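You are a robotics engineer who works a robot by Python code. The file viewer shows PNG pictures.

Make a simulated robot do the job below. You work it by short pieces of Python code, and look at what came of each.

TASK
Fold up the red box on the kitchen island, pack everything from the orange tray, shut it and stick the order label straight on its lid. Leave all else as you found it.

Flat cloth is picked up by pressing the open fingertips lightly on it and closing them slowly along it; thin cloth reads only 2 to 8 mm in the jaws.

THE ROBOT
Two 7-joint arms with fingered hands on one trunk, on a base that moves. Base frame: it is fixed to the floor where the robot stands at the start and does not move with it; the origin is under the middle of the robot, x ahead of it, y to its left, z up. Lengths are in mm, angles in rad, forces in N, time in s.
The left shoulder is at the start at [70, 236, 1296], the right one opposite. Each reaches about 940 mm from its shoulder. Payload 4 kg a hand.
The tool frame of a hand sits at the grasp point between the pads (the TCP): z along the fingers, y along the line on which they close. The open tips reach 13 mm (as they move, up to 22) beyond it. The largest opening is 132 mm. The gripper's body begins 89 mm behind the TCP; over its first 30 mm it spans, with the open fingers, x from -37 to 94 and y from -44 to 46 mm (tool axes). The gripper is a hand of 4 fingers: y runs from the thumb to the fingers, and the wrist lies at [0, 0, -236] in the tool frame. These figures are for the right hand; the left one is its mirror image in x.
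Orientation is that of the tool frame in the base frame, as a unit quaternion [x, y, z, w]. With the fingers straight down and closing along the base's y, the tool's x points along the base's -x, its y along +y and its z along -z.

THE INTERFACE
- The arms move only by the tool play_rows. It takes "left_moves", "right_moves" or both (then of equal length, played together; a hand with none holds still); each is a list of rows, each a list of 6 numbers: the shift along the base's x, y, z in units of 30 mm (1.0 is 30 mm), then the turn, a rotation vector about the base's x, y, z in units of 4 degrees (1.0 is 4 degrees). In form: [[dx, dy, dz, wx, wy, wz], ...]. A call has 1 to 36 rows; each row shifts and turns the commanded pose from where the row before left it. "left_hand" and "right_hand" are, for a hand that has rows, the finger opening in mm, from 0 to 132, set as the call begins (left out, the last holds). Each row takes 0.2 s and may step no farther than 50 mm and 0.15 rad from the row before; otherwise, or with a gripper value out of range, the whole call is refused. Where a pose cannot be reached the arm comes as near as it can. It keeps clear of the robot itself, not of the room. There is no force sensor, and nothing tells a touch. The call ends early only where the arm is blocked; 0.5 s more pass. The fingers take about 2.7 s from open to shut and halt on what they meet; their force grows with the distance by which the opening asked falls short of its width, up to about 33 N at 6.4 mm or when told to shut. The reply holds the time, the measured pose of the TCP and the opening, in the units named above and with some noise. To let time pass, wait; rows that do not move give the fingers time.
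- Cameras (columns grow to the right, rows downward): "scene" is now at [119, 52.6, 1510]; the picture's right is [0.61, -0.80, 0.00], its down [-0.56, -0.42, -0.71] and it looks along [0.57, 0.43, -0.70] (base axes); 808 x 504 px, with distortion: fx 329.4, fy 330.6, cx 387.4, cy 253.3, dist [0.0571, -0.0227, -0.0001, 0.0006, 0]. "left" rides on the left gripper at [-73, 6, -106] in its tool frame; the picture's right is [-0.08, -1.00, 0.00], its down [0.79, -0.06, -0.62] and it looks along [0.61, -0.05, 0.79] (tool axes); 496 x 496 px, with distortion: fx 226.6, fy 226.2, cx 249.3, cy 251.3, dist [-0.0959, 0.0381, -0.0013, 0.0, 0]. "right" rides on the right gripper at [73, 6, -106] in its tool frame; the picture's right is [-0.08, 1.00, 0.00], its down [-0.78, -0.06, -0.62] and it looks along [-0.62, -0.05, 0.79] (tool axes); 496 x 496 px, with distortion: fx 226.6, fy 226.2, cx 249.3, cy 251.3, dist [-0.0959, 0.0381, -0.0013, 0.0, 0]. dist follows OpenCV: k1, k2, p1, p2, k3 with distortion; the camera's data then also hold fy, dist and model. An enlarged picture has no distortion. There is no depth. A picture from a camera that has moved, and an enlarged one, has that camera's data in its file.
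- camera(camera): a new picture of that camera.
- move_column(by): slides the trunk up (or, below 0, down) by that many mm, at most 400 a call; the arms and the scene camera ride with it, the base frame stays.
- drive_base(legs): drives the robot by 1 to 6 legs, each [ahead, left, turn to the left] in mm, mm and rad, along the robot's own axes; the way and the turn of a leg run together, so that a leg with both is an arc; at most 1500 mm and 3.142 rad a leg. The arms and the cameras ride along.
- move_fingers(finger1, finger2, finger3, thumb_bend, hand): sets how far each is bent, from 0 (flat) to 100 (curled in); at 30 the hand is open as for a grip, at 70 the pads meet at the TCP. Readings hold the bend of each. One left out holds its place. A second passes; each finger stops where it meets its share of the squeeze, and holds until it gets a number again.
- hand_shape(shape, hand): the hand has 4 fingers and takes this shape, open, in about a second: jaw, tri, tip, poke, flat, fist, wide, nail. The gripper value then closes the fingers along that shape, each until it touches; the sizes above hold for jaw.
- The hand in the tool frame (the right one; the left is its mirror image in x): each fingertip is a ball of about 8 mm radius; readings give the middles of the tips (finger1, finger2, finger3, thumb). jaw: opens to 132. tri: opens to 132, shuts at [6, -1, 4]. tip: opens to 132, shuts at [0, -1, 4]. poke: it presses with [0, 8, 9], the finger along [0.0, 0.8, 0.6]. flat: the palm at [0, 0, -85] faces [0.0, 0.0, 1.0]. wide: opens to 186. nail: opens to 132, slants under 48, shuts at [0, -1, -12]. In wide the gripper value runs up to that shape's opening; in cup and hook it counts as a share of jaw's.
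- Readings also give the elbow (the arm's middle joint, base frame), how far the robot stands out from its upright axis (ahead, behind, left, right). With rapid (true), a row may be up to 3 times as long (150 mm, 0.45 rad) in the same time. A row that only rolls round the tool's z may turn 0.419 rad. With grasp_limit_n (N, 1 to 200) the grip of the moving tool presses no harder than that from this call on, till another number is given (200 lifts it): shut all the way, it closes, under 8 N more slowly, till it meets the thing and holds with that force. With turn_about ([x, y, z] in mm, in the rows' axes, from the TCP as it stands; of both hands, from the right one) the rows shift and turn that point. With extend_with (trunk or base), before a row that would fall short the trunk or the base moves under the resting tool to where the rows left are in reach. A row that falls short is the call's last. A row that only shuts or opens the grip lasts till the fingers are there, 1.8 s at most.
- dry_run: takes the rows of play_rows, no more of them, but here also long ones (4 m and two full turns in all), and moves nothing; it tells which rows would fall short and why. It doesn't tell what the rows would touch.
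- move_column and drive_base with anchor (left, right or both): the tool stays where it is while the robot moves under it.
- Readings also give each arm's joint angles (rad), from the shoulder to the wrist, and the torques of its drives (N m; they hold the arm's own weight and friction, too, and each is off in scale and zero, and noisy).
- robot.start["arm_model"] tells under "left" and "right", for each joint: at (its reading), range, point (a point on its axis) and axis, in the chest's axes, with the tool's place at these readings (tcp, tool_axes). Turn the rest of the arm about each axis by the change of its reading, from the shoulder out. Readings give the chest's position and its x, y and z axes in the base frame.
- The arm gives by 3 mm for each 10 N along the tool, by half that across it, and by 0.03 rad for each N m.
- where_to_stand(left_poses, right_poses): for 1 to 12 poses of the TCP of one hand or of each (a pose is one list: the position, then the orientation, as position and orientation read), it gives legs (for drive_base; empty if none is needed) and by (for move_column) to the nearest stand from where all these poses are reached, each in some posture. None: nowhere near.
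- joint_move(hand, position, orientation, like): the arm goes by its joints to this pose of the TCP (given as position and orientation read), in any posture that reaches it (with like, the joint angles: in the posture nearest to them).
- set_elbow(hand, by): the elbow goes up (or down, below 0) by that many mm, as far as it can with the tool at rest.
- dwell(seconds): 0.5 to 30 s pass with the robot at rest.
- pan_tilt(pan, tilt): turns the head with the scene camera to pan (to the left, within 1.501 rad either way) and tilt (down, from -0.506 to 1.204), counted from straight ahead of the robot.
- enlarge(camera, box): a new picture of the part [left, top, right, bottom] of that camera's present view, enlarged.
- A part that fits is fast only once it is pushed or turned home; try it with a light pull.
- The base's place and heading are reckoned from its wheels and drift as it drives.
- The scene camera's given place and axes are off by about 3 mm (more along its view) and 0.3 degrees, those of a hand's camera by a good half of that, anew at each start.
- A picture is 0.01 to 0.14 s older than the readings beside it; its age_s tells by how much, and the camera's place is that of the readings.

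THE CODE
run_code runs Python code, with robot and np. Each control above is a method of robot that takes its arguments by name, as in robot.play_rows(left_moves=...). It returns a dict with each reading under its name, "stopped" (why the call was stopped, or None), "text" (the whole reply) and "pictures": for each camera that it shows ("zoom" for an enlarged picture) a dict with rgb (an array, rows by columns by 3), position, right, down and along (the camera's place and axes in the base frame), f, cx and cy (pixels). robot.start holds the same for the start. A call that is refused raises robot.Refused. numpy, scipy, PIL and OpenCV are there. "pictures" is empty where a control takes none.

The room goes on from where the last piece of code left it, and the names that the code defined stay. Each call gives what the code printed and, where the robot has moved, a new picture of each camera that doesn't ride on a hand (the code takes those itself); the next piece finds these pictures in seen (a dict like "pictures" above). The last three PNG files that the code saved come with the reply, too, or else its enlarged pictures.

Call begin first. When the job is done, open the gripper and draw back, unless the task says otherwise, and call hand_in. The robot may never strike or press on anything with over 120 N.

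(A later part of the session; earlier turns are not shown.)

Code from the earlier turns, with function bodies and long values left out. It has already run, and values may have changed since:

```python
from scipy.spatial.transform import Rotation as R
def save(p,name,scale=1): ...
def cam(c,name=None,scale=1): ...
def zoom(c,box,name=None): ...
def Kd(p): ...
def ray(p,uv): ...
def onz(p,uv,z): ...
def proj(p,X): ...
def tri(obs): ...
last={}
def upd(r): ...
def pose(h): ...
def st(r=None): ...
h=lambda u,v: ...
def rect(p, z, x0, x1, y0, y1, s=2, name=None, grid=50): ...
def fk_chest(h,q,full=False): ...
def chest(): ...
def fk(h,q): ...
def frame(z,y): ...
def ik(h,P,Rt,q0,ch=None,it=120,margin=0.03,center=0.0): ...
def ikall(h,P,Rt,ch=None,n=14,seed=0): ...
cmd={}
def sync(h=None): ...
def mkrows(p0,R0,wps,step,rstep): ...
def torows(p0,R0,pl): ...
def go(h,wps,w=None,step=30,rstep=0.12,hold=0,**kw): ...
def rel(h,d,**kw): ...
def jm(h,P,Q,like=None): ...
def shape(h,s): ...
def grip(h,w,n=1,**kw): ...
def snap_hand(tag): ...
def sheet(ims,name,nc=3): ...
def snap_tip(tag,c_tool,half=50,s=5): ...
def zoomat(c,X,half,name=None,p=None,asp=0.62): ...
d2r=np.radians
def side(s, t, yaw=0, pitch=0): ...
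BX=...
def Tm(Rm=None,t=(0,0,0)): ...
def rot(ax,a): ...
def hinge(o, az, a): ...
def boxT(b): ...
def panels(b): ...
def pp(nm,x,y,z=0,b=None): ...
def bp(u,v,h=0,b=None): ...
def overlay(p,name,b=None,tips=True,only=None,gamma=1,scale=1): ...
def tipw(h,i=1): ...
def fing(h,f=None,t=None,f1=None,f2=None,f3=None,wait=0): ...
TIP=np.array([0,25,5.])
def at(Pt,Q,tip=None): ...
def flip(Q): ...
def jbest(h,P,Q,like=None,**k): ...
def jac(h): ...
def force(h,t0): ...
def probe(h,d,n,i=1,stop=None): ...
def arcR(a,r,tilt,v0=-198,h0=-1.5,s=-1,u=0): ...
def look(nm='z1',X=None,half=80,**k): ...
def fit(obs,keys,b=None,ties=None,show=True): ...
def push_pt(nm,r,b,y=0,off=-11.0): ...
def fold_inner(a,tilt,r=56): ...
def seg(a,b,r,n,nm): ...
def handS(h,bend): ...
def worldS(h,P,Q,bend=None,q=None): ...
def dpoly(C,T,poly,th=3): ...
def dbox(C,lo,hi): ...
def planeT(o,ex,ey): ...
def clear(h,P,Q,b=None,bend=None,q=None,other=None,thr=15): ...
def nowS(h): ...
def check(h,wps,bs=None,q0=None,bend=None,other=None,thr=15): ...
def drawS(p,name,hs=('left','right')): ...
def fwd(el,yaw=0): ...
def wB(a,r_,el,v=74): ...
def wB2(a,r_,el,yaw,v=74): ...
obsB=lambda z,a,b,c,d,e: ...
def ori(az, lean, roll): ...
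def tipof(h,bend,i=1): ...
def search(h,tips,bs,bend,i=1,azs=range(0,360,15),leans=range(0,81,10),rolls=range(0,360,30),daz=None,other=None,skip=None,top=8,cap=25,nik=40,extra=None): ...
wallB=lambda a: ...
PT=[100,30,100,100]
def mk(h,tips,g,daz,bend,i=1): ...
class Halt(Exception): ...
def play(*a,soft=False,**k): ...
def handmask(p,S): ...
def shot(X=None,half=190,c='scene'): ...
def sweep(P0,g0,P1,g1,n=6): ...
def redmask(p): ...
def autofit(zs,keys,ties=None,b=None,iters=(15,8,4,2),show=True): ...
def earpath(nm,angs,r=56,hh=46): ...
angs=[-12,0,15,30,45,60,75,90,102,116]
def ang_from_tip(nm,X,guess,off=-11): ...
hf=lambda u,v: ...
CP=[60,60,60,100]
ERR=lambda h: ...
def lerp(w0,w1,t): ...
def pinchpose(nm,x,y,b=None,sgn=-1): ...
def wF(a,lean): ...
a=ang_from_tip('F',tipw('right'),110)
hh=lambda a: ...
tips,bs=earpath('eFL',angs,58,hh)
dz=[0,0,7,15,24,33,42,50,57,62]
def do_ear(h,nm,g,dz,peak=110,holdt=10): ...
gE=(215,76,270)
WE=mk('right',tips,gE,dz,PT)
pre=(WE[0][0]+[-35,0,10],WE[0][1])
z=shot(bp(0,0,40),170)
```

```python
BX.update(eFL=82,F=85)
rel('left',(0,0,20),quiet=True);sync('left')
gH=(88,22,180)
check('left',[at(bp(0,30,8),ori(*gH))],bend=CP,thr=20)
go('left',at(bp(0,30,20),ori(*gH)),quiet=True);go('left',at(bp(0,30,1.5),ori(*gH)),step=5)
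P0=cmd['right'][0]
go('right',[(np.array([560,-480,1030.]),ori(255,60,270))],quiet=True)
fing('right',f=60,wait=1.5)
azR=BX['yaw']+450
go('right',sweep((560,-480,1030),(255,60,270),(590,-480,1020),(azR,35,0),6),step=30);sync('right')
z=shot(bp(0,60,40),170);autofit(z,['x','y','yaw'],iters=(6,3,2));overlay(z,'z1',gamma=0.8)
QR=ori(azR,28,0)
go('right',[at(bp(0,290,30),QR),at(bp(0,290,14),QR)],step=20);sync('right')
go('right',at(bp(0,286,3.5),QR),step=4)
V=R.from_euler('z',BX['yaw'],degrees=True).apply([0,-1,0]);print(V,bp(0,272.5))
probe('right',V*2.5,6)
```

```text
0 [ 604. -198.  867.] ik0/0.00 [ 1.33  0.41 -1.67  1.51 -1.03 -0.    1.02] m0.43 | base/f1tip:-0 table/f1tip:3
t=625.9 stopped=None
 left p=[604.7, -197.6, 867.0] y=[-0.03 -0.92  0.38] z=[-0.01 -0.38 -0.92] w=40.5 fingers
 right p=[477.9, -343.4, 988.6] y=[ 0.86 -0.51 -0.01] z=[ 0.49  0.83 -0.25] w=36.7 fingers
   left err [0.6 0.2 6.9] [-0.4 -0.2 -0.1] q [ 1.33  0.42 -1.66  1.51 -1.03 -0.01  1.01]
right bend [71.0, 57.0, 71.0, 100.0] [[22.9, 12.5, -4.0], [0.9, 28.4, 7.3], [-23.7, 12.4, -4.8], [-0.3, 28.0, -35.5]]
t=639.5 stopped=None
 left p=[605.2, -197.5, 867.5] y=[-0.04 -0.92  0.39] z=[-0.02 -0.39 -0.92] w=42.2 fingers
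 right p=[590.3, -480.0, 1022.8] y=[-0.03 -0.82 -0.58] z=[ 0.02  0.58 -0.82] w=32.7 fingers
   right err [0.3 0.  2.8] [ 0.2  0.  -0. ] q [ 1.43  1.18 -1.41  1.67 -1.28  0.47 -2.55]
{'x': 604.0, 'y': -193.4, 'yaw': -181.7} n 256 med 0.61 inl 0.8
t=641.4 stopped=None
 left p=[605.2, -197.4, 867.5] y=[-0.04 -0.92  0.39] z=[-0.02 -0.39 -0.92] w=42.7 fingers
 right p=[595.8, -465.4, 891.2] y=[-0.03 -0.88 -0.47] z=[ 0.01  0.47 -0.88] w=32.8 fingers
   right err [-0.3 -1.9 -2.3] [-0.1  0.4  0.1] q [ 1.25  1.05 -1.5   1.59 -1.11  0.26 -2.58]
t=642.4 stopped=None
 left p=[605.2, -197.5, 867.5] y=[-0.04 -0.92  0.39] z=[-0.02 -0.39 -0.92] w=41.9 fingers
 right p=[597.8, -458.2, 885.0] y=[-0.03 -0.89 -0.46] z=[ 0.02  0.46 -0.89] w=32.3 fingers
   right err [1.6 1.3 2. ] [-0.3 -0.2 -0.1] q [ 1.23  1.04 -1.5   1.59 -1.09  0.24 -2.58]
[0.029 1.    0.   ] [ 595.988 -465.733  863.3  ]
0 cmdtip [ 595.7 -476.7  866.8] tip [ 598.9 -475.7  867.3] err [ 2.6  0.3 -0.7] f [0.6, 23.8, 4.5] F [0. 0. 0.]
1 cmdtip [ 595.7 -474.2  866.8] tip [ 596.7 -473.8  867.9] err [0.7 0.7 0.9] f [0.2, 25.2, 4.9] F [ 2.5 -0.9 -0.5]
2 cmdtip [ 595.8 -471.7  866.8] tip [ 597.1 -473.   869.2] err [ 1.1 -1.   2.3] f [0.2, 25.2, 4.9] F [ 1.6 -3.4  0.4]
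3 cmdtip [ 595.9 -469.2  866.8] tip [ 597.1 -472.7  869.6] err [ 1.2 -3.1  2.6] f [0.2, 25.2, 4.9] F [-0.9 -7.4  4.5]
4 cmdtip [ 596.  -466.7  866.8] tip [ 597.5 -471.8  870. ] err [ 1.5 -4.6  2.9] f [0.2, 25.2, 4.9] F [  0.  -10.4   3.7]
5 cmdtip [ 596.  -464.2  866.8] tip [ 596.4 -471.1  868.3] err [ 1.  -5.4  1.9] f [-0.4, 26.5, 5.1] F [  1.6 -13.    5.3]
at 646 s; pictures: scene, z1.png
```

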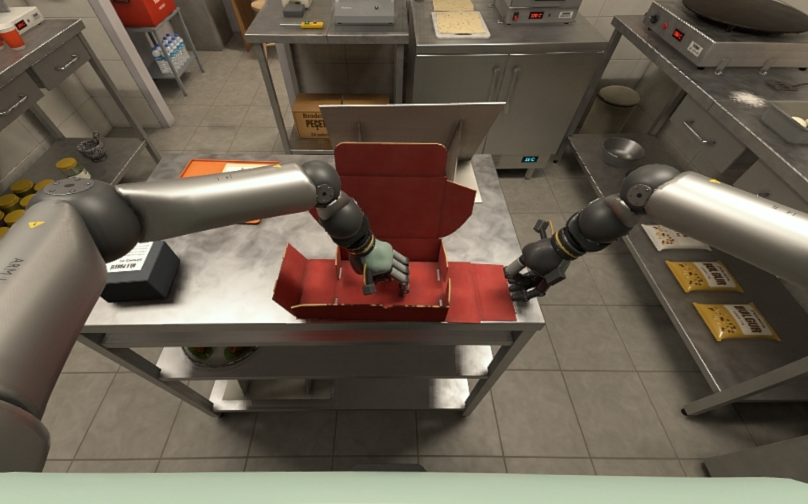

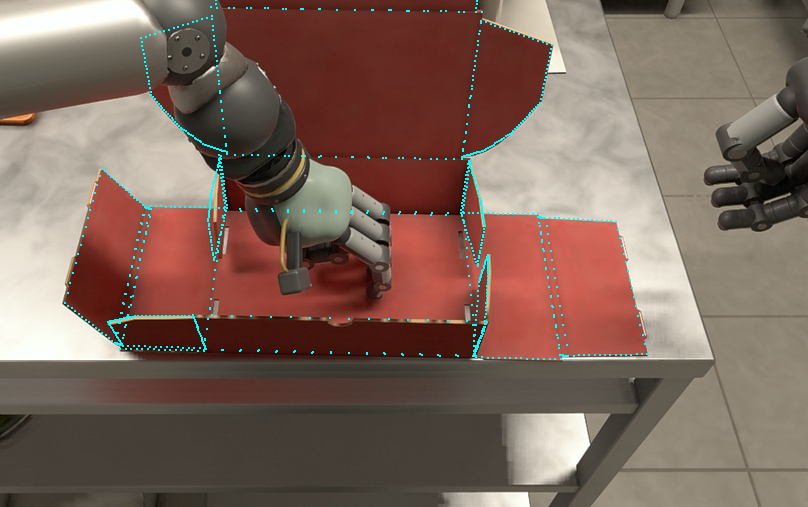

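```python
print(last['right_fingertips'])
probe('right',V*0.6+[0,0,2.5],4)
def arcL(a,r,tilt): return at(bp(0,198+r*np.cos(d2r(a)),-1.5+r*np.sin(d2r(a))),ori(azR,tilt,0))
go('right',[arcL(17,73,32),arcL(22,73,36),arcL(27,73,40)],step=4)
BX.update(L1=11,L2=11)
z=shot(bp(0,180,30),90);overlay(z,'z1',gamma=0.8)
```

```text
[[22.3, 27.3, 6.0], [-0.4, 26.5, 5.1], [-22.5, 26.2, 5.0], [-1.2, 27.2, -37.1]]
0 cmdtip [ 596.1 -463.6  869.3] tip [ 595.7 -469.2  867.6] err [ 0.1 -4.5 -0.1] f [-0.3, 26.6, 6.3] F [0. 0. 0.]
1 cmdtip [ 596.1 -463.   871.8] tip [ 596.6 -468.8  869.4] err [ 1.  -4.8 -0.8] f [-0.3, 26.6, 6.3] F [ 1.6  0.1 -4.9]
2 cmdtip [ 596.1 -462.4  874.3] tip [ 596.4 -461.6  877.6] err [ 0.5 -2.3  0.6] f [-0.3, 21.0, 4.3] F [ 1.7  3.5 -6. ]
3 cmdtip [ 596.1 -461.8  876.8] tip [ 597.2 -461.7  878.8] err [ 1.2 -3.  -0.7] f [-0.3, 21.0, 4.3] F [ 0.5  2.  -3.9]
t=650.6 stopped=None
 left p=[607.2, -197.2, 866.8] y=[-0.04 -0.92  0.39] z=[-0.01 -0.39 -0.92] w=40.9 fingers
 right p=[596.4, -443.1, 917.4] y=[-0.03 -0.77 -0.63] z=[ 0.03  0.63 -0.77] w=38.9 fingers
   right err [-0.4 -2.7  2.6] [-0.6 -0.2 -0.5] q [ 1.19  1.1  -1.44  1.59 -1.02  0.42 -2.6 ]
at 651 s; pictures: scene, z1.png
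```

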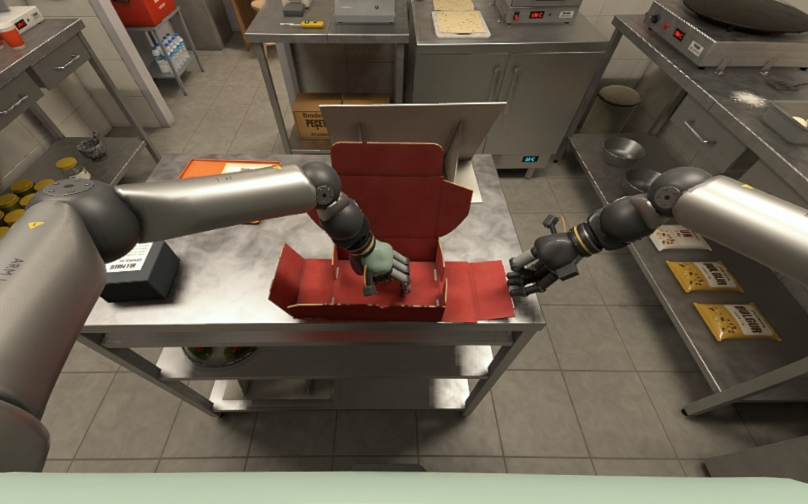

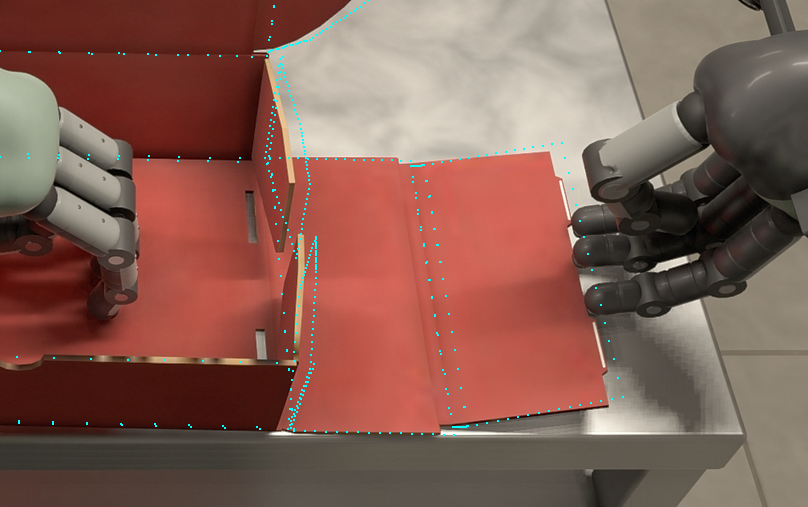

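```python
z=shot(bp(0,60,40),170);autofit(z,['x','y','yaw','L1'],{'L2':'L1'},iters=(10,6,3,2))
t=np.linalg.inv(boxT(BX))@np.r_[tipw('right'),1];r_=np.hypot(t[1]-198,t[2]+1.5);print(t,r_)
go('right',[arcL(a,r_-2.5,40+(a-27)*0.7) for a in(33,39,45,51,57)],step=4)
upd(robot.dwell(seconds=8))
BX.update(L1=26,L2=26)
z=shot(bp(0,180,30),90);overlay(z,'z0',gamma=0.8)
rel('right',-V*45+[0,0,-8],step=8,quiet=True)
BX.update(L1=12,L2=12)
z=shot(bp(0,60,40),170);autofit(z,['x','y','yaw','L1'],{'L2':'L1'},iters=(10,6,3,2));overlay(z,'z1',gamma=0.8)
```

```text
{'x': 604.8, 'y': -185.8, 'yaw': -181.6, 'L1': 7.9} n 282 med 0.85 inl 0.68
[  0.33  272.645  35.489   1.   ] 83.3070572854872
t=654.6 stopped=None
 left p=[606.5, -197.5, 868.6] y=[-0.03 -0.92  0.39] z=[-0.01 -0.39 -0.92] w=42.5 fingers
 right p=[596.0, -417.5, 955.4] y=[-0.01 -0.49 -0.87] z=[ 0.03  0.87 -0.49] w=37.7 fingers
   right err [-2.1  2.5  1.5] [-0.3 -0.2 -0.2] q [ 1.05  1.13 -1.35  1.52 -0.84  0.77 -2.62]
{'x': 604.5, 'y': -184.6, 'yaw': -181.3, 'L1': 0.7} n 278 med 0.73 inl 0.74
at 664 s; pictures: scene, z0.png, z1.png
```

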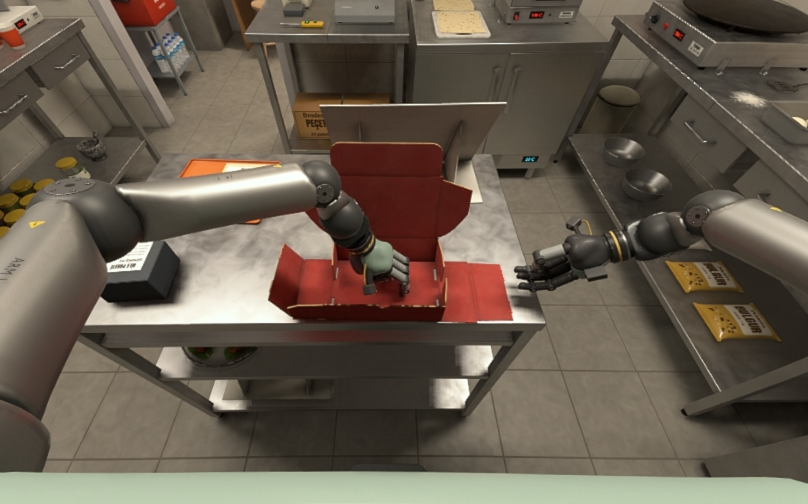

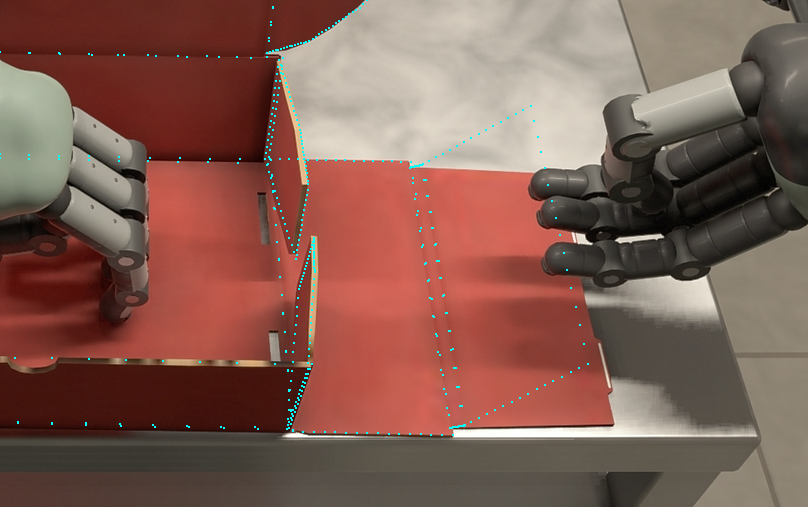

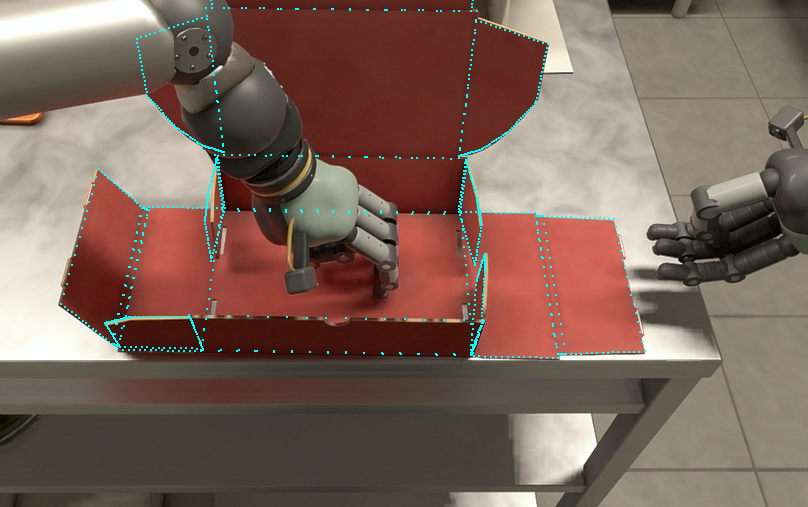

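```python
azR=BX['yaw']+450;QR=ori(azR,29,0)
go('right',[at(bp(0,295,35),QR),at(bp(0,290,14),QR)],step=15,quiet=True);sync('right')
go('right',at(bp(0,286,3.5),QR),step=4,quiet=True)
probe('right',V*3,5)
def tipbox(h,i=1): return (np.linalg.inv(boxT(BX))@np.r_[tipw(h,i),1])[:3]
def scoop_steps(n,dl=4,pre=5.0):
    for k in range(n):
        P,Q=pose('right');t=(np.linalg.inv(boxT(BX))@np.r_[P+Q.apply(TIP),1])[:3]
        c=(np.linalg.inv(boxT(BX))@np.r_[cmd['right'][0]+cmd['right'][1].apply(TIP),1])[:3]
        r_=np.hypot(t[1]-198,t[2]+1.5);a=np.degrees(np.arctan2(c[2]+1.5,c[1]-198))+np.degrees(dl/75)
        go('right',arcL(a,r_-pre,29+max(0,a-8)*0.75),step=10,quiet=True)
        print(round(a),round(r_,1),ERR('right'),last['right_fingertips'][1])
scoop_steps(4,3,5.5)
z=shot(bp(0,180,30),90);overlay(z,'z0',gamma=0.8)
scoop_steps(3,6,4.5)
z=shot(bp(0,180,30),90);overlay(z,'z1',gamma=0.8)
```

```text
0 cmdtip [ 597.8 -467.5  866.8] tip [ 598.4 -467.2  868.8] err [ 0.3 -0.3  2. ] f [0.1, 24.4, 5.3] F [0. 0. 0.]
1 cmdtip [ 597.9 -464.5  866.8] tip [ 599.3 -465.9  868. ] err [ 1.2 -2.   1.1] f [0.1, 24.4, 5.3] F [-2.4 -2.7  1.7]
2 cmdtip [ 598.  -461.5  866.8] tip [ 599.1 -465.3  869. ] err [ 1.  -4.3  2. ] f [0.1, 24.4, 5.3] F [-3.1 -6.2  1.4]
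3 cmdtip [ 598.1 -458.5  866.8] tip [ 600.5 -460.6  869.4] err [ 2.3 -2.6  2.4] f [0.1, 24.4, 5.3] F [-0.8 -5.9  2.7]
4 cmdtip [ 598.2 -455.5  866.8] tip [ 600.5 -459.9  868.5] err [ 2.2 -4.8  1.4] f [0.1, 24.4, 5.3] F [-1.3 -9.9  3.5]
6 78.3 [ 1.9 -3.3 -0.6] [0.1, 24.4, 5.3]
9 76.1 [ 2.3 -4.  -0.9] [0.1, 24.4, 5.3]
11 74.7 [ 2.  -3.4 -1.9] [0.1, 24.4, 5.3]
13 72.3 [ 1.6 -4.  -0.9] [0.1, 24.4, 5.3]
18 70.6 [ 0.7 -3.5 -1.2] [0.1, 24.4, 5.3]
22 69.1 [ 1.4 -4.  -2.5] [0.1, 24.4, 5.3]
27 67.7 [-0.1 -1.  -1.8] [0.1, 24.4, 5.3]
at 677 s; pictures: scene, z0.png, z1.png
```

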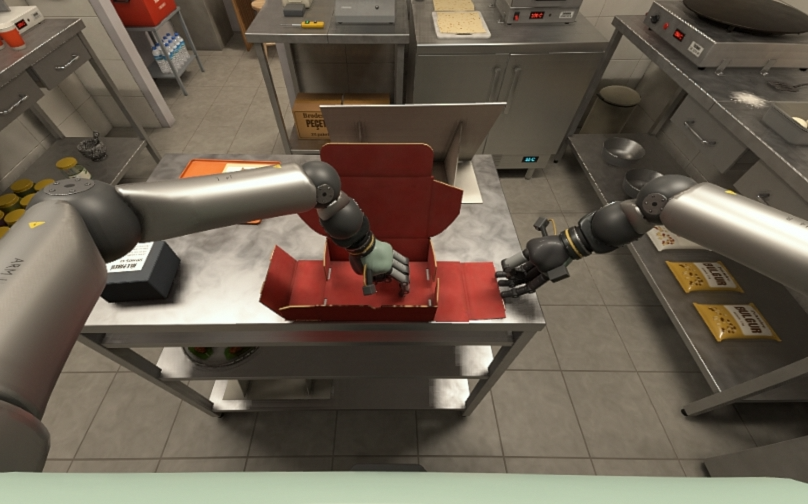

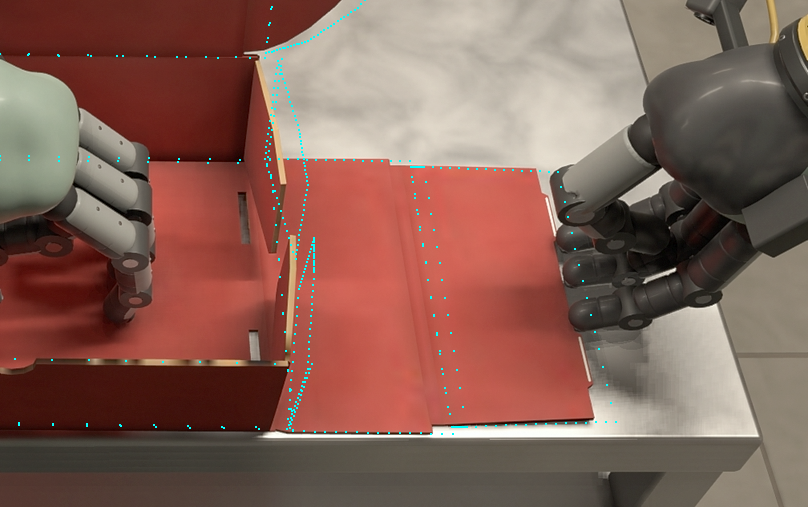

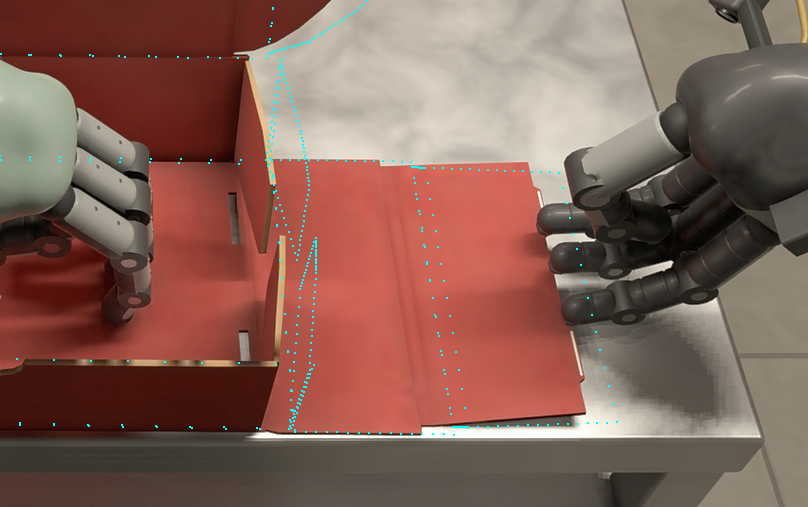

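```python
rel('right',-V*35+[0,0,5],step=10,quiet=True)
BX.update(y=-169,L1=4,L2=4)
z=shot(bp(0,60,40),170);autofit(z,['x','y','yaw'],iters=(10,6,3,2));autofit(z,['L1'],{'L2':'L1'},iters=(6,3,2))
z=shot(bp(0,220,10),68);overlay(z,'z1',gamma=0.8)
pR=zoomat('right',bp(0,260,0),110);overlay(pR,'r1',gamma=0.7)
print(pp('L2',70,0,-3),last['left_fingertips'],ERR('left'))
```

```text
{'x': 603.5, 'y': -167.1, 'yaw': -180.8} n 283 med 1.14 inl 0.67
{'L1': 3.0} n 275 med 1.16 inl 0.66
[ 599.499 -439.393  868.028] [[-23.4, 24.7, 4.3], [-0.1, 24.1, 4.4], [23.7, 24.3, 5.1], [0.4, 22.7, -46.6]] [0.7 0.3 6.1]
at 678 s; pictures: scene, z1.png, r1.png
```

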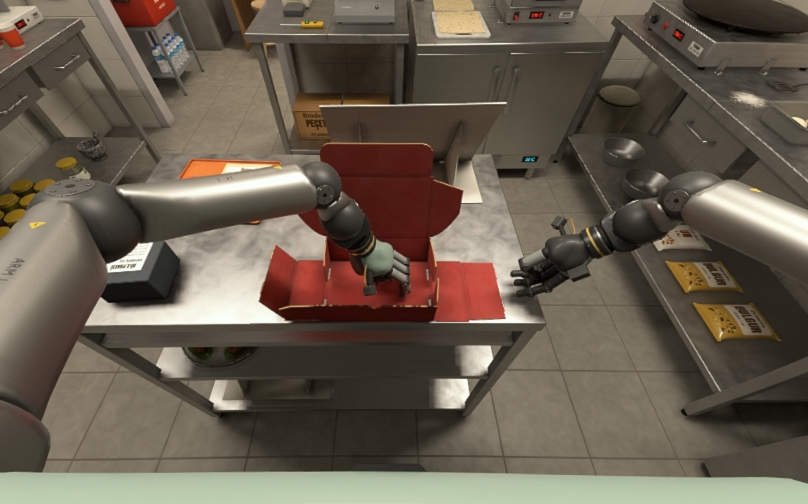

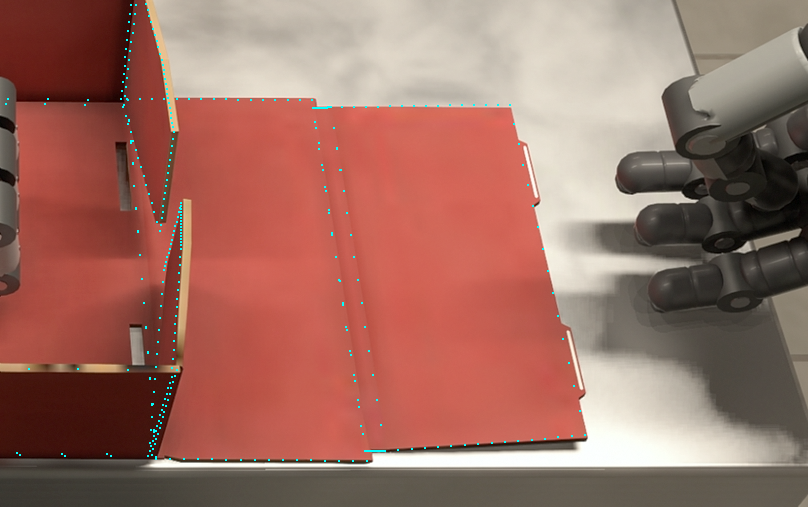

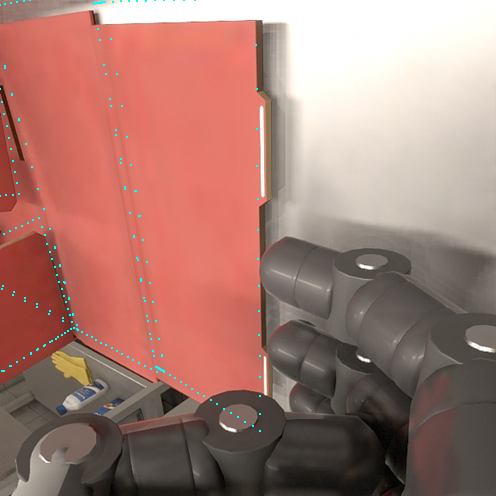

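```python
rel('left',(0,0,-3),quiet=True)
azR=BX['yaw']+450;QR=ori(azR,33,0)
go('right',[at(bp(0,295,14),QR)],step=15,quiet=True);sync('right')
go('right',at(bp(0,288,4.5),QR),step=4,quiet=True)
probe('right',V*2.5,5)
pR=zoomat('right',bp(0,260,0),70,'r0')
t=tipbox('right');r_=np.hypot(t[1]-198,t[2]+1.5);print(t,r_)
go('right',[arcL(a,r_-4.5,33+max(0,a-6)*0.7) for a in(6,10,14,18,22,26)],step=4)
z=shot(bp(0,180,30),90);overlay(z,'z1',gamma=0.8);pR=zoomat('right',tipw('right'),70,'r1')
```

```text
0 cmdtip [ 599.3 -452.5  867.8] tip [ 600.2 -453.2  870.6] err [ 0.7 -1.1  2.6] f [0.1, 24.4, 5.3] F [0. 0. 0.]
1 cmdtip [ 599.4 -450.   867.8] tip [ 600.5 -450.1  870.5] err [ 0.9 -0.6  2.5] f [0.1, 24.4, 5.3] F [ 0.6 -0.5 -0.2]
2 cmdtip [ 599.5 -447.5  867.8] tip [ 599.4 -449.6  870.4] err [-0.2 -2.5  2.4] f [0.1, 24.4, 5.3] F [ 0.5 -1.5 -0.4]
3 cmdtip [ 599.6 -445.   867.8] tip [ 600.1 -448.7  871.2] err [ 0.5 -4.1  3.1] f [0.1, 24.4, 5.3] F [-1.5 -3.9  1.5]
4 cmdtip [ 599.6 -442.5  867.8] tip [ 600.4 -445.6  870.9] err [ 0.7 -3.5  2.8] f [0.1, 24.4, 5.3] F [-2.4 -6.1  2. ]
[ -0.965 278.589   7.626] 81.10411440821224
t=687.1 stopped=None
 left p=[605.7, -198.4, 868.4] y=[-0.04 -0.92  0.39] z=[-0.01 -0.39 -0.92] w=42.0 fingers
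 right p=[599.6, -427.8, 915.7] y=[-0.01 -0.69 -0.72] z=[ 0.02  0.72 -0.69] w=35.7 fingers
   right err [-0.2 -7.3 -1.4] [-1.  -0.2 -0.4] q [ 1.16  1.08 -1.44  1.54 -0.96  0.53 -2.63]
at 687 s; pictures: scene, r0.png, z1.png, r1.png
```

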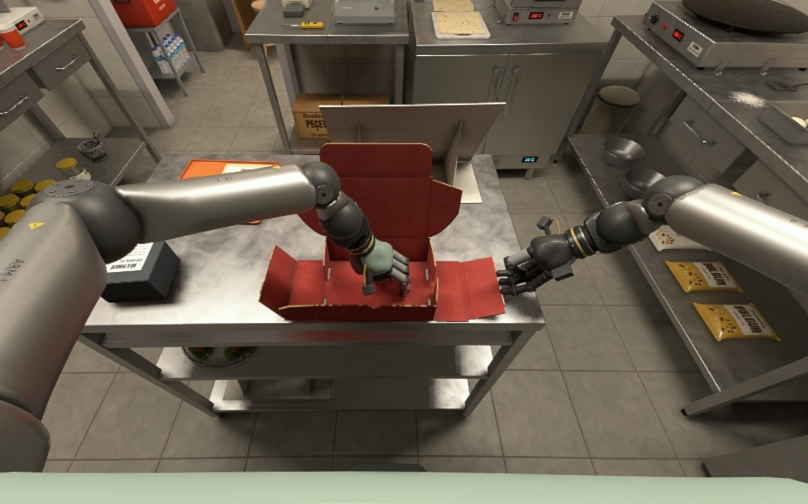

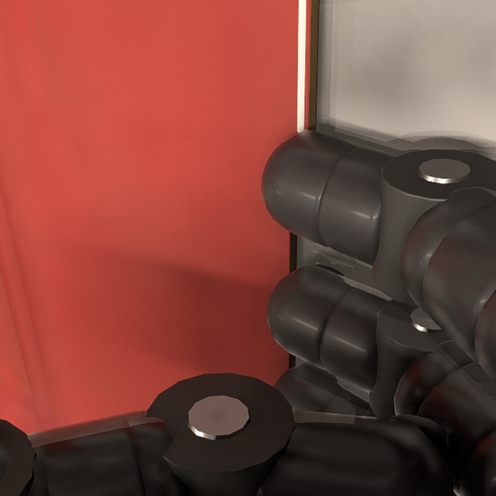

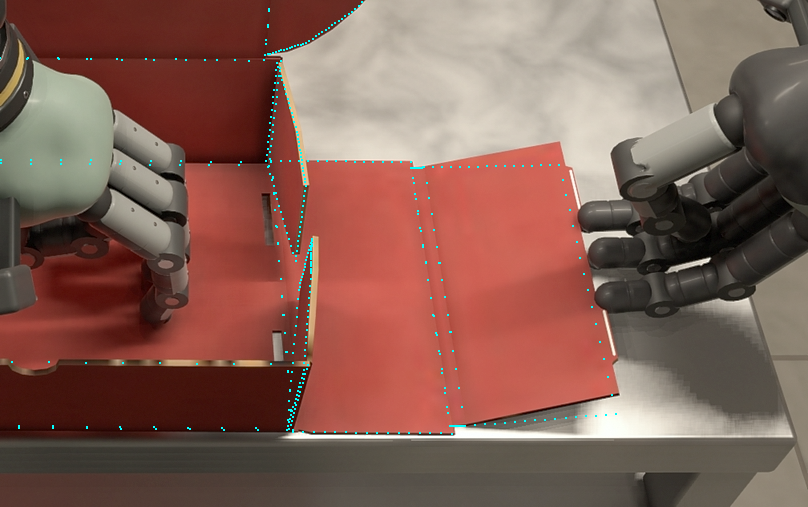

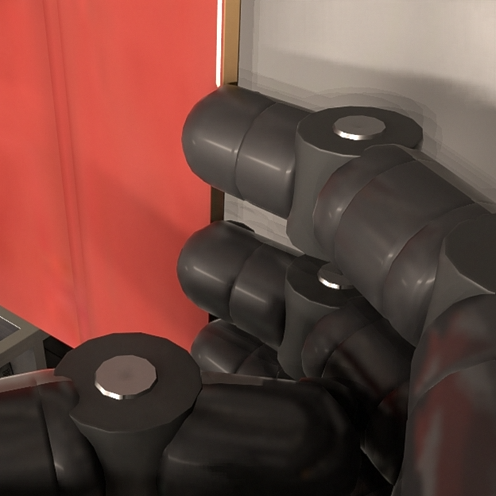

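```python
go('right',[arcL(a,76.5,47+(a-26)*0.5) for a in(32,38,44,50,56,62)],step=4)
BX.update(L1=29,L2=29)
z=shot(bp(0,180,30),90);overlay(z,'z0',gamma=0.8)
upd(robot.dwell(seconds=6))
rel('right',-V*50+[0,0,-3],step=8,quiet=True)
BX.update(L1=12,L2=12)
z=shot(bp(0,60,40),170);autofit(z,['x','y','yaw','L1'],{'L2':'L1'},iters=(10,6,3,2));overlay(z,'z1',gamma=0.8)
```

```text
t=690.2 stopped=None
 left p=[605.8, -198.0, 868.3] y=[-0.04 -0.92  0.39] z=[-0.01 -0.39 -0.92] w=41.9 fingers
 right p=[600.9, -398.0, 953.9] y=[-0.01 -0.43 -0.9 ] z=[ 0.02  0.9  -0.43] w=34.0 fingers
   right err [ 0.7 -3.1 -0.2] [-0.3  0.  -0.2] q [ 1.03  1.08 -1.35  1.49 -0.79  0.82 -2.61]
{'x': 603.8, 'y': -167.4, 'yaw': -180.6, 'L1': 21.1} n 288 med 1.02 inl 0.67
at 698 s; pictures: scene, z0.png, z1.png
```

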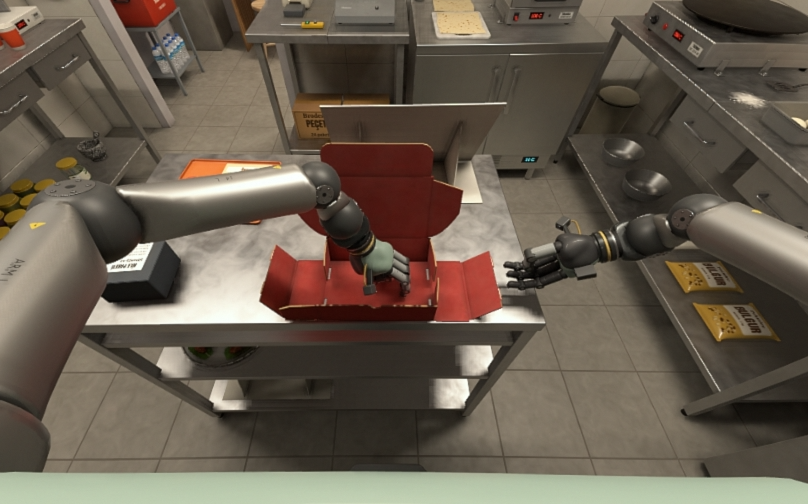

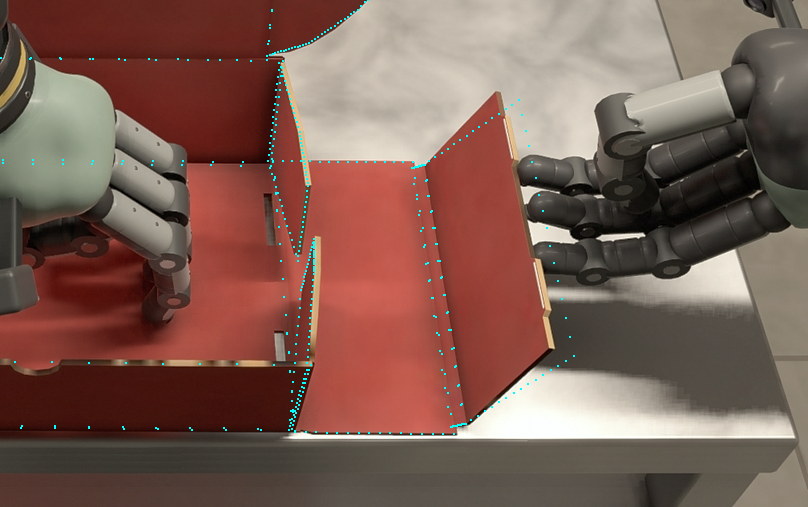

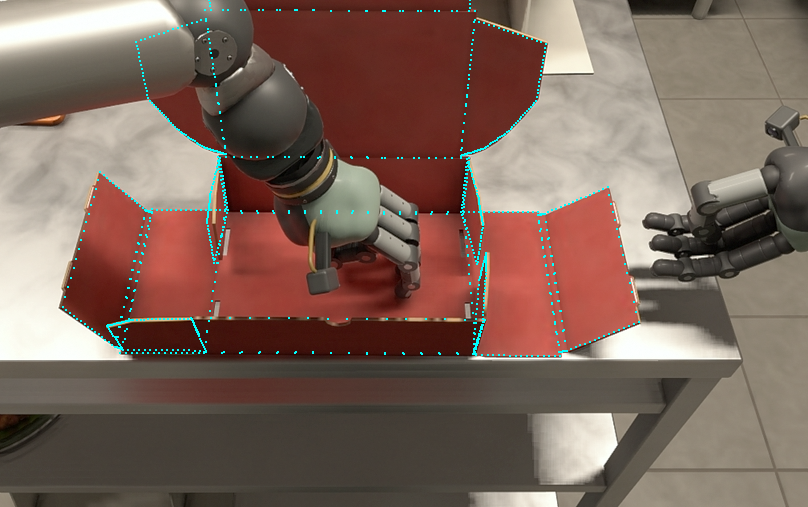

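```python
BX.update(L1=21,L2=21)
def sidepath(k,phi0,u=0):
    S=[(0,phi0,k+'2',26,-16),(0,phi0,k+'2',22,-11),(12,phi0+8,k+'2',16,-11),(24,phi0+8,k+'2',6,-11),(36,phi0+3,k,70,-11),(50,phi0,k,62,-11),(70,phi0,k,58,-11),(84,phi0,k,58,-11),(92,phi0,k,58,-11)]
    tips=[];bs=[]
    for a,ph,nm,r_,off in S:
        b=dict(BX);b[k]=a;b[k+'1']=b[k+'2']=ph/2;tips.append(pp(nm,r_,u,off,b));bs.append(b)
    return tips,bs
tips,bs=sidepath('L',42);print(np.round([np.linalg.inv(boxT(BX))@np.r_[t,1] for t in tips])[:,:3])
for bend in(PT,[100,45,100,100]):
    res=search('right',tips,bs,bend,azs=range(225,301,15),leans=range(50,96,5),top=6,cap=8,nik=40)
```

```text
[[  0. 231.   8.]
 [  0. 225.   9.]
 [  0. 215.  28.]
 [  0. 205.  37.]
 [  0. 183.  32.]
 [  0. 168.  40.]
 [  0. 150.  50.]
 [  0. 137.  55.]
 [  0. 128.  57.]]
((240, 90, 30), np.float64(8.0), np.float64(0.76), array([ 0.25,  1.  , -0.76,  1.64, -0.1 ,  0.66, -1.81]))
((255, 90, 30), np.float64(8.0), np.float64(0.93), array([ 0.51,  0.92, -0.86,  1.39, -0.49,  0.93, -1.99]))
((285, 90, 330), np.float64(8.0), np.float64(0.37), array([ 1.09,  0.84, -1.93,  1.15,  0.54,  1.47, -2.33]))
((270, 90, 0), np.float64(8.2), np.float64(0.34), array([ 0.8 ,  0.93, -1.23,  1.3 , -0.55,  1.17, -2.58]))
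((285, 85, 300), np.float64(7.5), np.float64(0.43), array([ 1.1 ,  0.89, -1.74,  1.24, -0.58,  1.36,  2.48]))
((240, 85, 30), np.float64(7.2), np.float64(0.71), array([ 0.31,  1.05, -0.82,  1.69, -0.13,  0.56, -1.78]))
((285, 80, 300), np.float64(1.3), np.float64(0.48), array([ 1.14,  0.83, -1.76,  1.18, -0.67,  1.3 ,  2.43]))
((285, 75, 300), np.float64(-0.2), np.float64(0.51), array([ 1.16,  0.85, -1.7 ,  1.23, -0.79,  1.18,  2.37]))
((255, 85, 30), np.float64(-0.6), np.float64(0.95), array([ 0.52,  0.95, -0.93,  1.44, -0.46,  0.84, -1.98]))
((240, 75, 60), np.float64(-0.6), np.float64(0.74), array([ 0.33,  1.01, -0.77,  1.66, -0.35,  0.43, -1.34]))
((285, 85, 330), np.float64(-0.7), np.float64(0.43), array([ 1.16,  0.8 , -2.03,  1.12,  0.45,  1.42, -2.43]))
((225, 65, 60), np.float64(-0.7), np.float64(0.51), array([ 0.32,  1.12, -0.85,  1.92, -0.19, -0.02, -1.15]))
at 698 s; pictures: none, as the robot has not moved
```

```python
rel('left',(0,0,22),quiet=True);sync('left')
go('left',at(bp(0,-5,20),ori(*gH)),quiet=True);go('left',at(bp(0,-5,0),ori(*gH)),step=5,quiet=True)
rel('right',(0,-30,30),quiet=True)
fing('right',f1=100,f2=30,f3=100,wait=1.5)
z=shot(bp(0,60,40),170);autofit(z,['x','y','yaw'],iters=(6,3,2))
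tips,bs=sidepath('L',42);gS=(268,87,0);WS=mk('right',tips,gS,[0]*9,PT)
pre=(WS[0][0]+[0,-55,10],WS[0][1])
check('right',[pre]+WS,[BX]+bs,bend=PT,thr=12,other=nowS('left'))
go('right',[pre],step=20);sync('right');go('right',WS[:5],step=5)
BX.update(L=34,L1=22,L2=22)
z=shot(bp(0,140,40),110);overlay(z,'z1',gamma=0.8)
```

```text
right bend [91.0, 32.0, 88.0, 100.0] [[23.2, -22.5, -25.4], [-0.3, 70.6, 5.7], [-22.6, -20.9, -20.6], [0.1, 26.0, -39.8]]
{'x': 604.0, 'y': -167.2, 'yaw': -180.7} n 271 med 0.82 inl 0.71
0 [ 601. -454.  955.] ik0/0.00 [ 0.92  0.99 -1.38  1.1  -0.71  1.36 -2.77] m0.23 | 
1 [ 601. -399.  945.] ik0/0.00 [ 0.8   0.94 -1.22  1.2  -0.72  1.2  -2.74] m0.26 | table/f2tip:3 L2/f2tip:5
2 [ 601. -393.  946.] ik0/0.00 [ 0.79  0.94 -1.2   1.21 -0.72  1.18 -2.73] m0.27 | L2/f2tip:-0 table/f2tip:4
3 [ 601. -384.  965.] ik0/0.00 [ 0.77  0.96 -1.13  1.29 -0.72  1.13 -2.69] m0.31 | L2/f2tip:0 L1/f2tip:10
4 [ 601. -373.  975.] ik0/0.00 [ 0.75  0.96 -1.08  1.34 -0.72  1.09 -2.66] m0.34 | L2/f2tip:-0 L1/f2tip:2 L/f2tip:10
5 [ 602. -351.  969.] ik0/0.00 [ 0.72  0.93 -1.07  1.36 -0.7   1.04 -2.64] m0.36 | L/f2tip:0 L1/f2tip:2 L2/f3m:4
6 [ 602. -336.  977.] ik0/0.00 [ 0.71  0.92 -1.03  1.4  -0.69  1.   -2.61] m0.39 | L/f2tip:-0 L1/f2d:6 L2/f2d:12
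7 [ 602. -318.  987.] ik0/0.00 [ 0.69  0.91 -1.    1.45 -0.68  0.94 -2.57] m0.43 | L/f2tip:0 L1/f2d:11
8 [ 602. -305.  993.] ik0/0.00 [ 0.68  0.9  -0.98  1.48 -0.67  0.91 -2.55] m0.45 | L/f2tip:0 eFL/f2tip:4 eBL/f2tip:8 L1/f2tip:11
9 [ 602. -297.  994.] ik0/0.00 [ 0.68  0.89 -0.98  1.49 -0.66  0.89 -2.54] m0.46 | L/f2tip:-0 eFL/f2tip:2 eBL/f2tip:6 L1/f2tip:11
t=706.7 stopped=None
 left p=[604.7, -138.3, 866.8] y=[-0.04 -0.92  0.39] z=[-0.01 -0.39 -0.92] w=40.2 fingers
 right p=[600.1, -453.7, 954.9] y=[ 0.   -0.05 -1.  ] z=[ 0.04  1.   -0.05] w=37.1 fingers
   right err [-0.9  0.7 -0.2] [-0.1 -0.1 -0. ] q [ 0.92  1.01 -1.4   1.13 -0.64  1.36 -2.71]
t=712.6 stopped=None
 left p=[605.1, -138.4, 866.8] y=[-0.04 -0.92  0.39] z=[-0.01 -0.39 -0.92] w=39.8 fingers
 right p=[602.6, -357.3, 970.5] y=[-0.   -0.08 -1.  ] z=[ 0.04  1.   -0.08] w=35.7 fingers
   right err [ 1.  -5.8  1.1] [-1.8  0.1 -0.2] q [ 0.78  0.98 -1.17  1.4  -0.58  1.05 -2.56]
at 713 s; pictures: scene, z1.png
```

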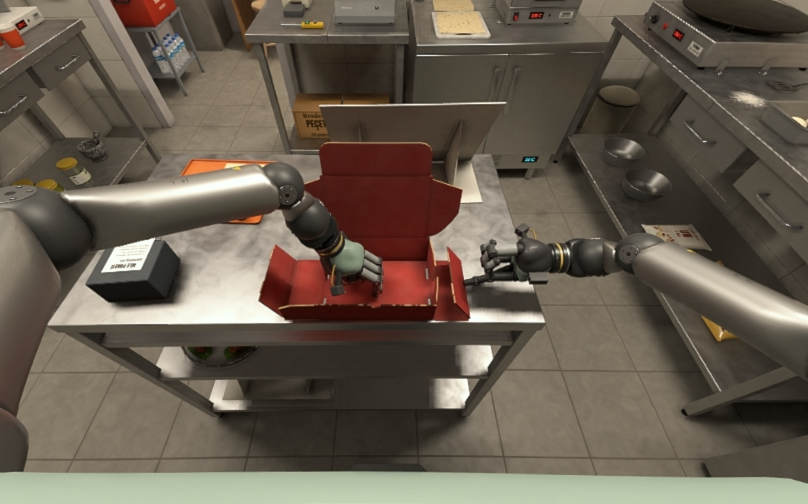

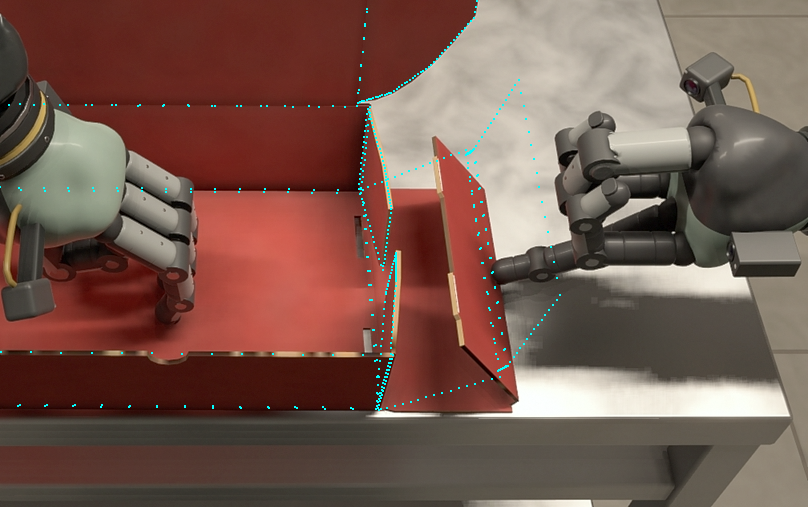

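```python
rel('right',(0,-110,20),step=30,quiet=True)
BX.update(L=0,L1=42,L2=42)
z=shot(bp(0,60,40),170);autofit(z,['x','y','yaw'],iters=(6,3,2))
z=shot(bp(0,180,30),90);overlay(z,'z1',gamma=0.8)
shape('right','jaw');grip('right',50,n=2,quiet=True);print(last['right_fingertips'])
```

```text
{'x': 604.2, 'y': -167.3, 'yaw': -180.6} n 268 med 1.75 inl 0.52
[[23.3, 33.4, 4.6], [-0.1, 33.3, 4.4], [-22.6, 34.1, 5.2], [-0.5, -35.1, 4.7]]
at 718 s; pictures: scene, z1.png
```

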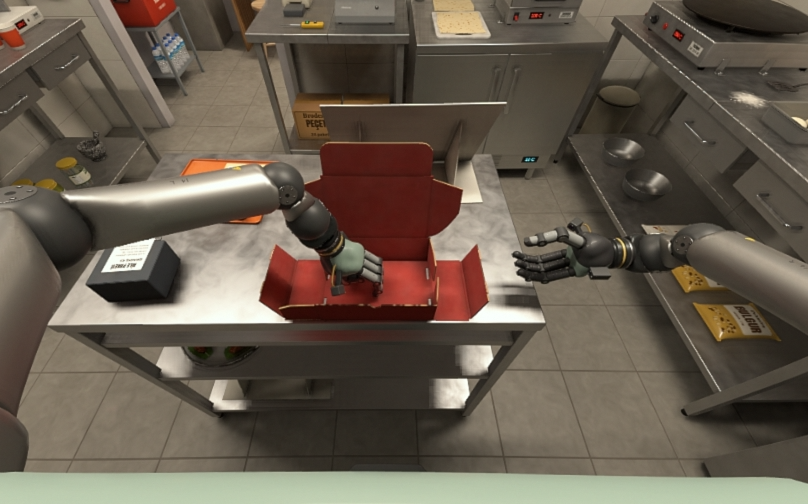

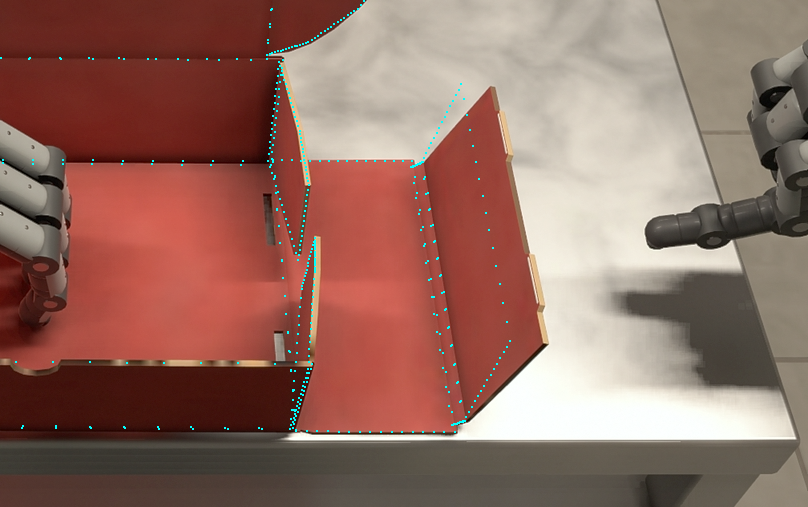

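```python
fit([(z,'L2',(70,72.8),(490,87)),(z,'L2',(70,-72.8),(542,345))],['L1'],ties={'L2':'L1'})
def pinW(k,a,ph,mis,r=44,u=6,roll=0):
    b=dict(BX);b[k]=a;b[k+'1']=b[k+'2']=ph/2;s=1 if k=='L' else -1
    X=pp(k+'2',r,-s*u,-1.5,b);az=BX['yaw']+90*s
    Q=ori(az,90-(a+ph)+mis,roll);return at(X,Q,np.array([0,0,4.5])),b
ph0=2*BX['L1']
S=[(0,ph0,0),(8,ph0-14,-4),(20,46,0),(35,40,5),(50,38,10),(65,38,15),(80,38,18),(91,40,20)]
WW=[pinW('L',*s_) for s_ in S];WS=[w[0] for w in WW];bs=[w[1] for w in WW]
up=(WS[0][0]-WS[0][1].apply([0,0,65]),WS[0][1])
check('right',[up,WS[0]],bend=[56]*4,thr=15,other=nowS('left'))
check('right',WS,bs,q0=[1.5,0.9,-1.7,1.6,-1.1,0.3,-2.4],bend=[69]*4,thr=25,other=nowS('left'))
```

```text
{'L1': 36.1} res mm [-0.2  0.7  0.1 -0.1]
0 [ 596. -403.  974.] ik0/0.00 [ 1.51  0.91 -1.57  1.76 -1.3   0.16 -2.27] m0.16 | 
1 [ 596. -383.  912.] ik0/0.00 [ 1.41  0.85 -1.61  1.71 -1.19  0.07 -2.29] m0.28 | 
0 [ 596. -383.  912.] ik0/0.00 [ 1.49  0.85 -1.73  1.72 -1.12  0.11 -2.26] m0.34 | L2/f1tip:0 L2/f3m:14
1 [ 596. -387.  921.] ik0/0.00 [ 1.49  0.88 -1.72  1.73 -1.12  0.14 -2.28] m0.35 | L2/f3tip:0 L2/f2m:13
2 [ 596. -383.  936.] ik0/0.00 [ 1.49  0.92 -1.69  1.74 -1.09  0.2  -2.29] m0.38 | L2/f3tip:0 L2/f2m:14
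3 [ 596. -366.  957.] ik0/0.00 [ 1.54  0.85 -1.68  1.77 -1.17  0.17 -2.2 ] m0.30 | L2/f1tip:0 L2/thm:12
4 [ 596. -341.  974.] ik0/0.00 [ 1.61  0.71 -1.69  1.77 -1.29  0.11 -2.06] m0.17 | L2/f2tip:0 L2/thm:10
5 [ 597. -311.  984.] ik0/0.00 [ 1.67  0.5  -1.72  1.7  -1.43  0.08 -1.93] m0.04 | L2/f3tip:-0 L2/thm:8
6 [ 597. -279.  985.] ik0/0.00 [ 1.81  0.21 -1.94  1.58 -1.43  0.19 -1.81] m0.04 | L2/f2tip:-0 L2/thm:7
7 [ 597. -254.  980.] ik0/0.00 [ 1.87 -0.08 -2.13  1.4  -1.43  0.34 -1.77] m0.03 | L2/f1tip:-0 L2/thm:6
at 718 s; pictures: none, as the robot has not moved
```

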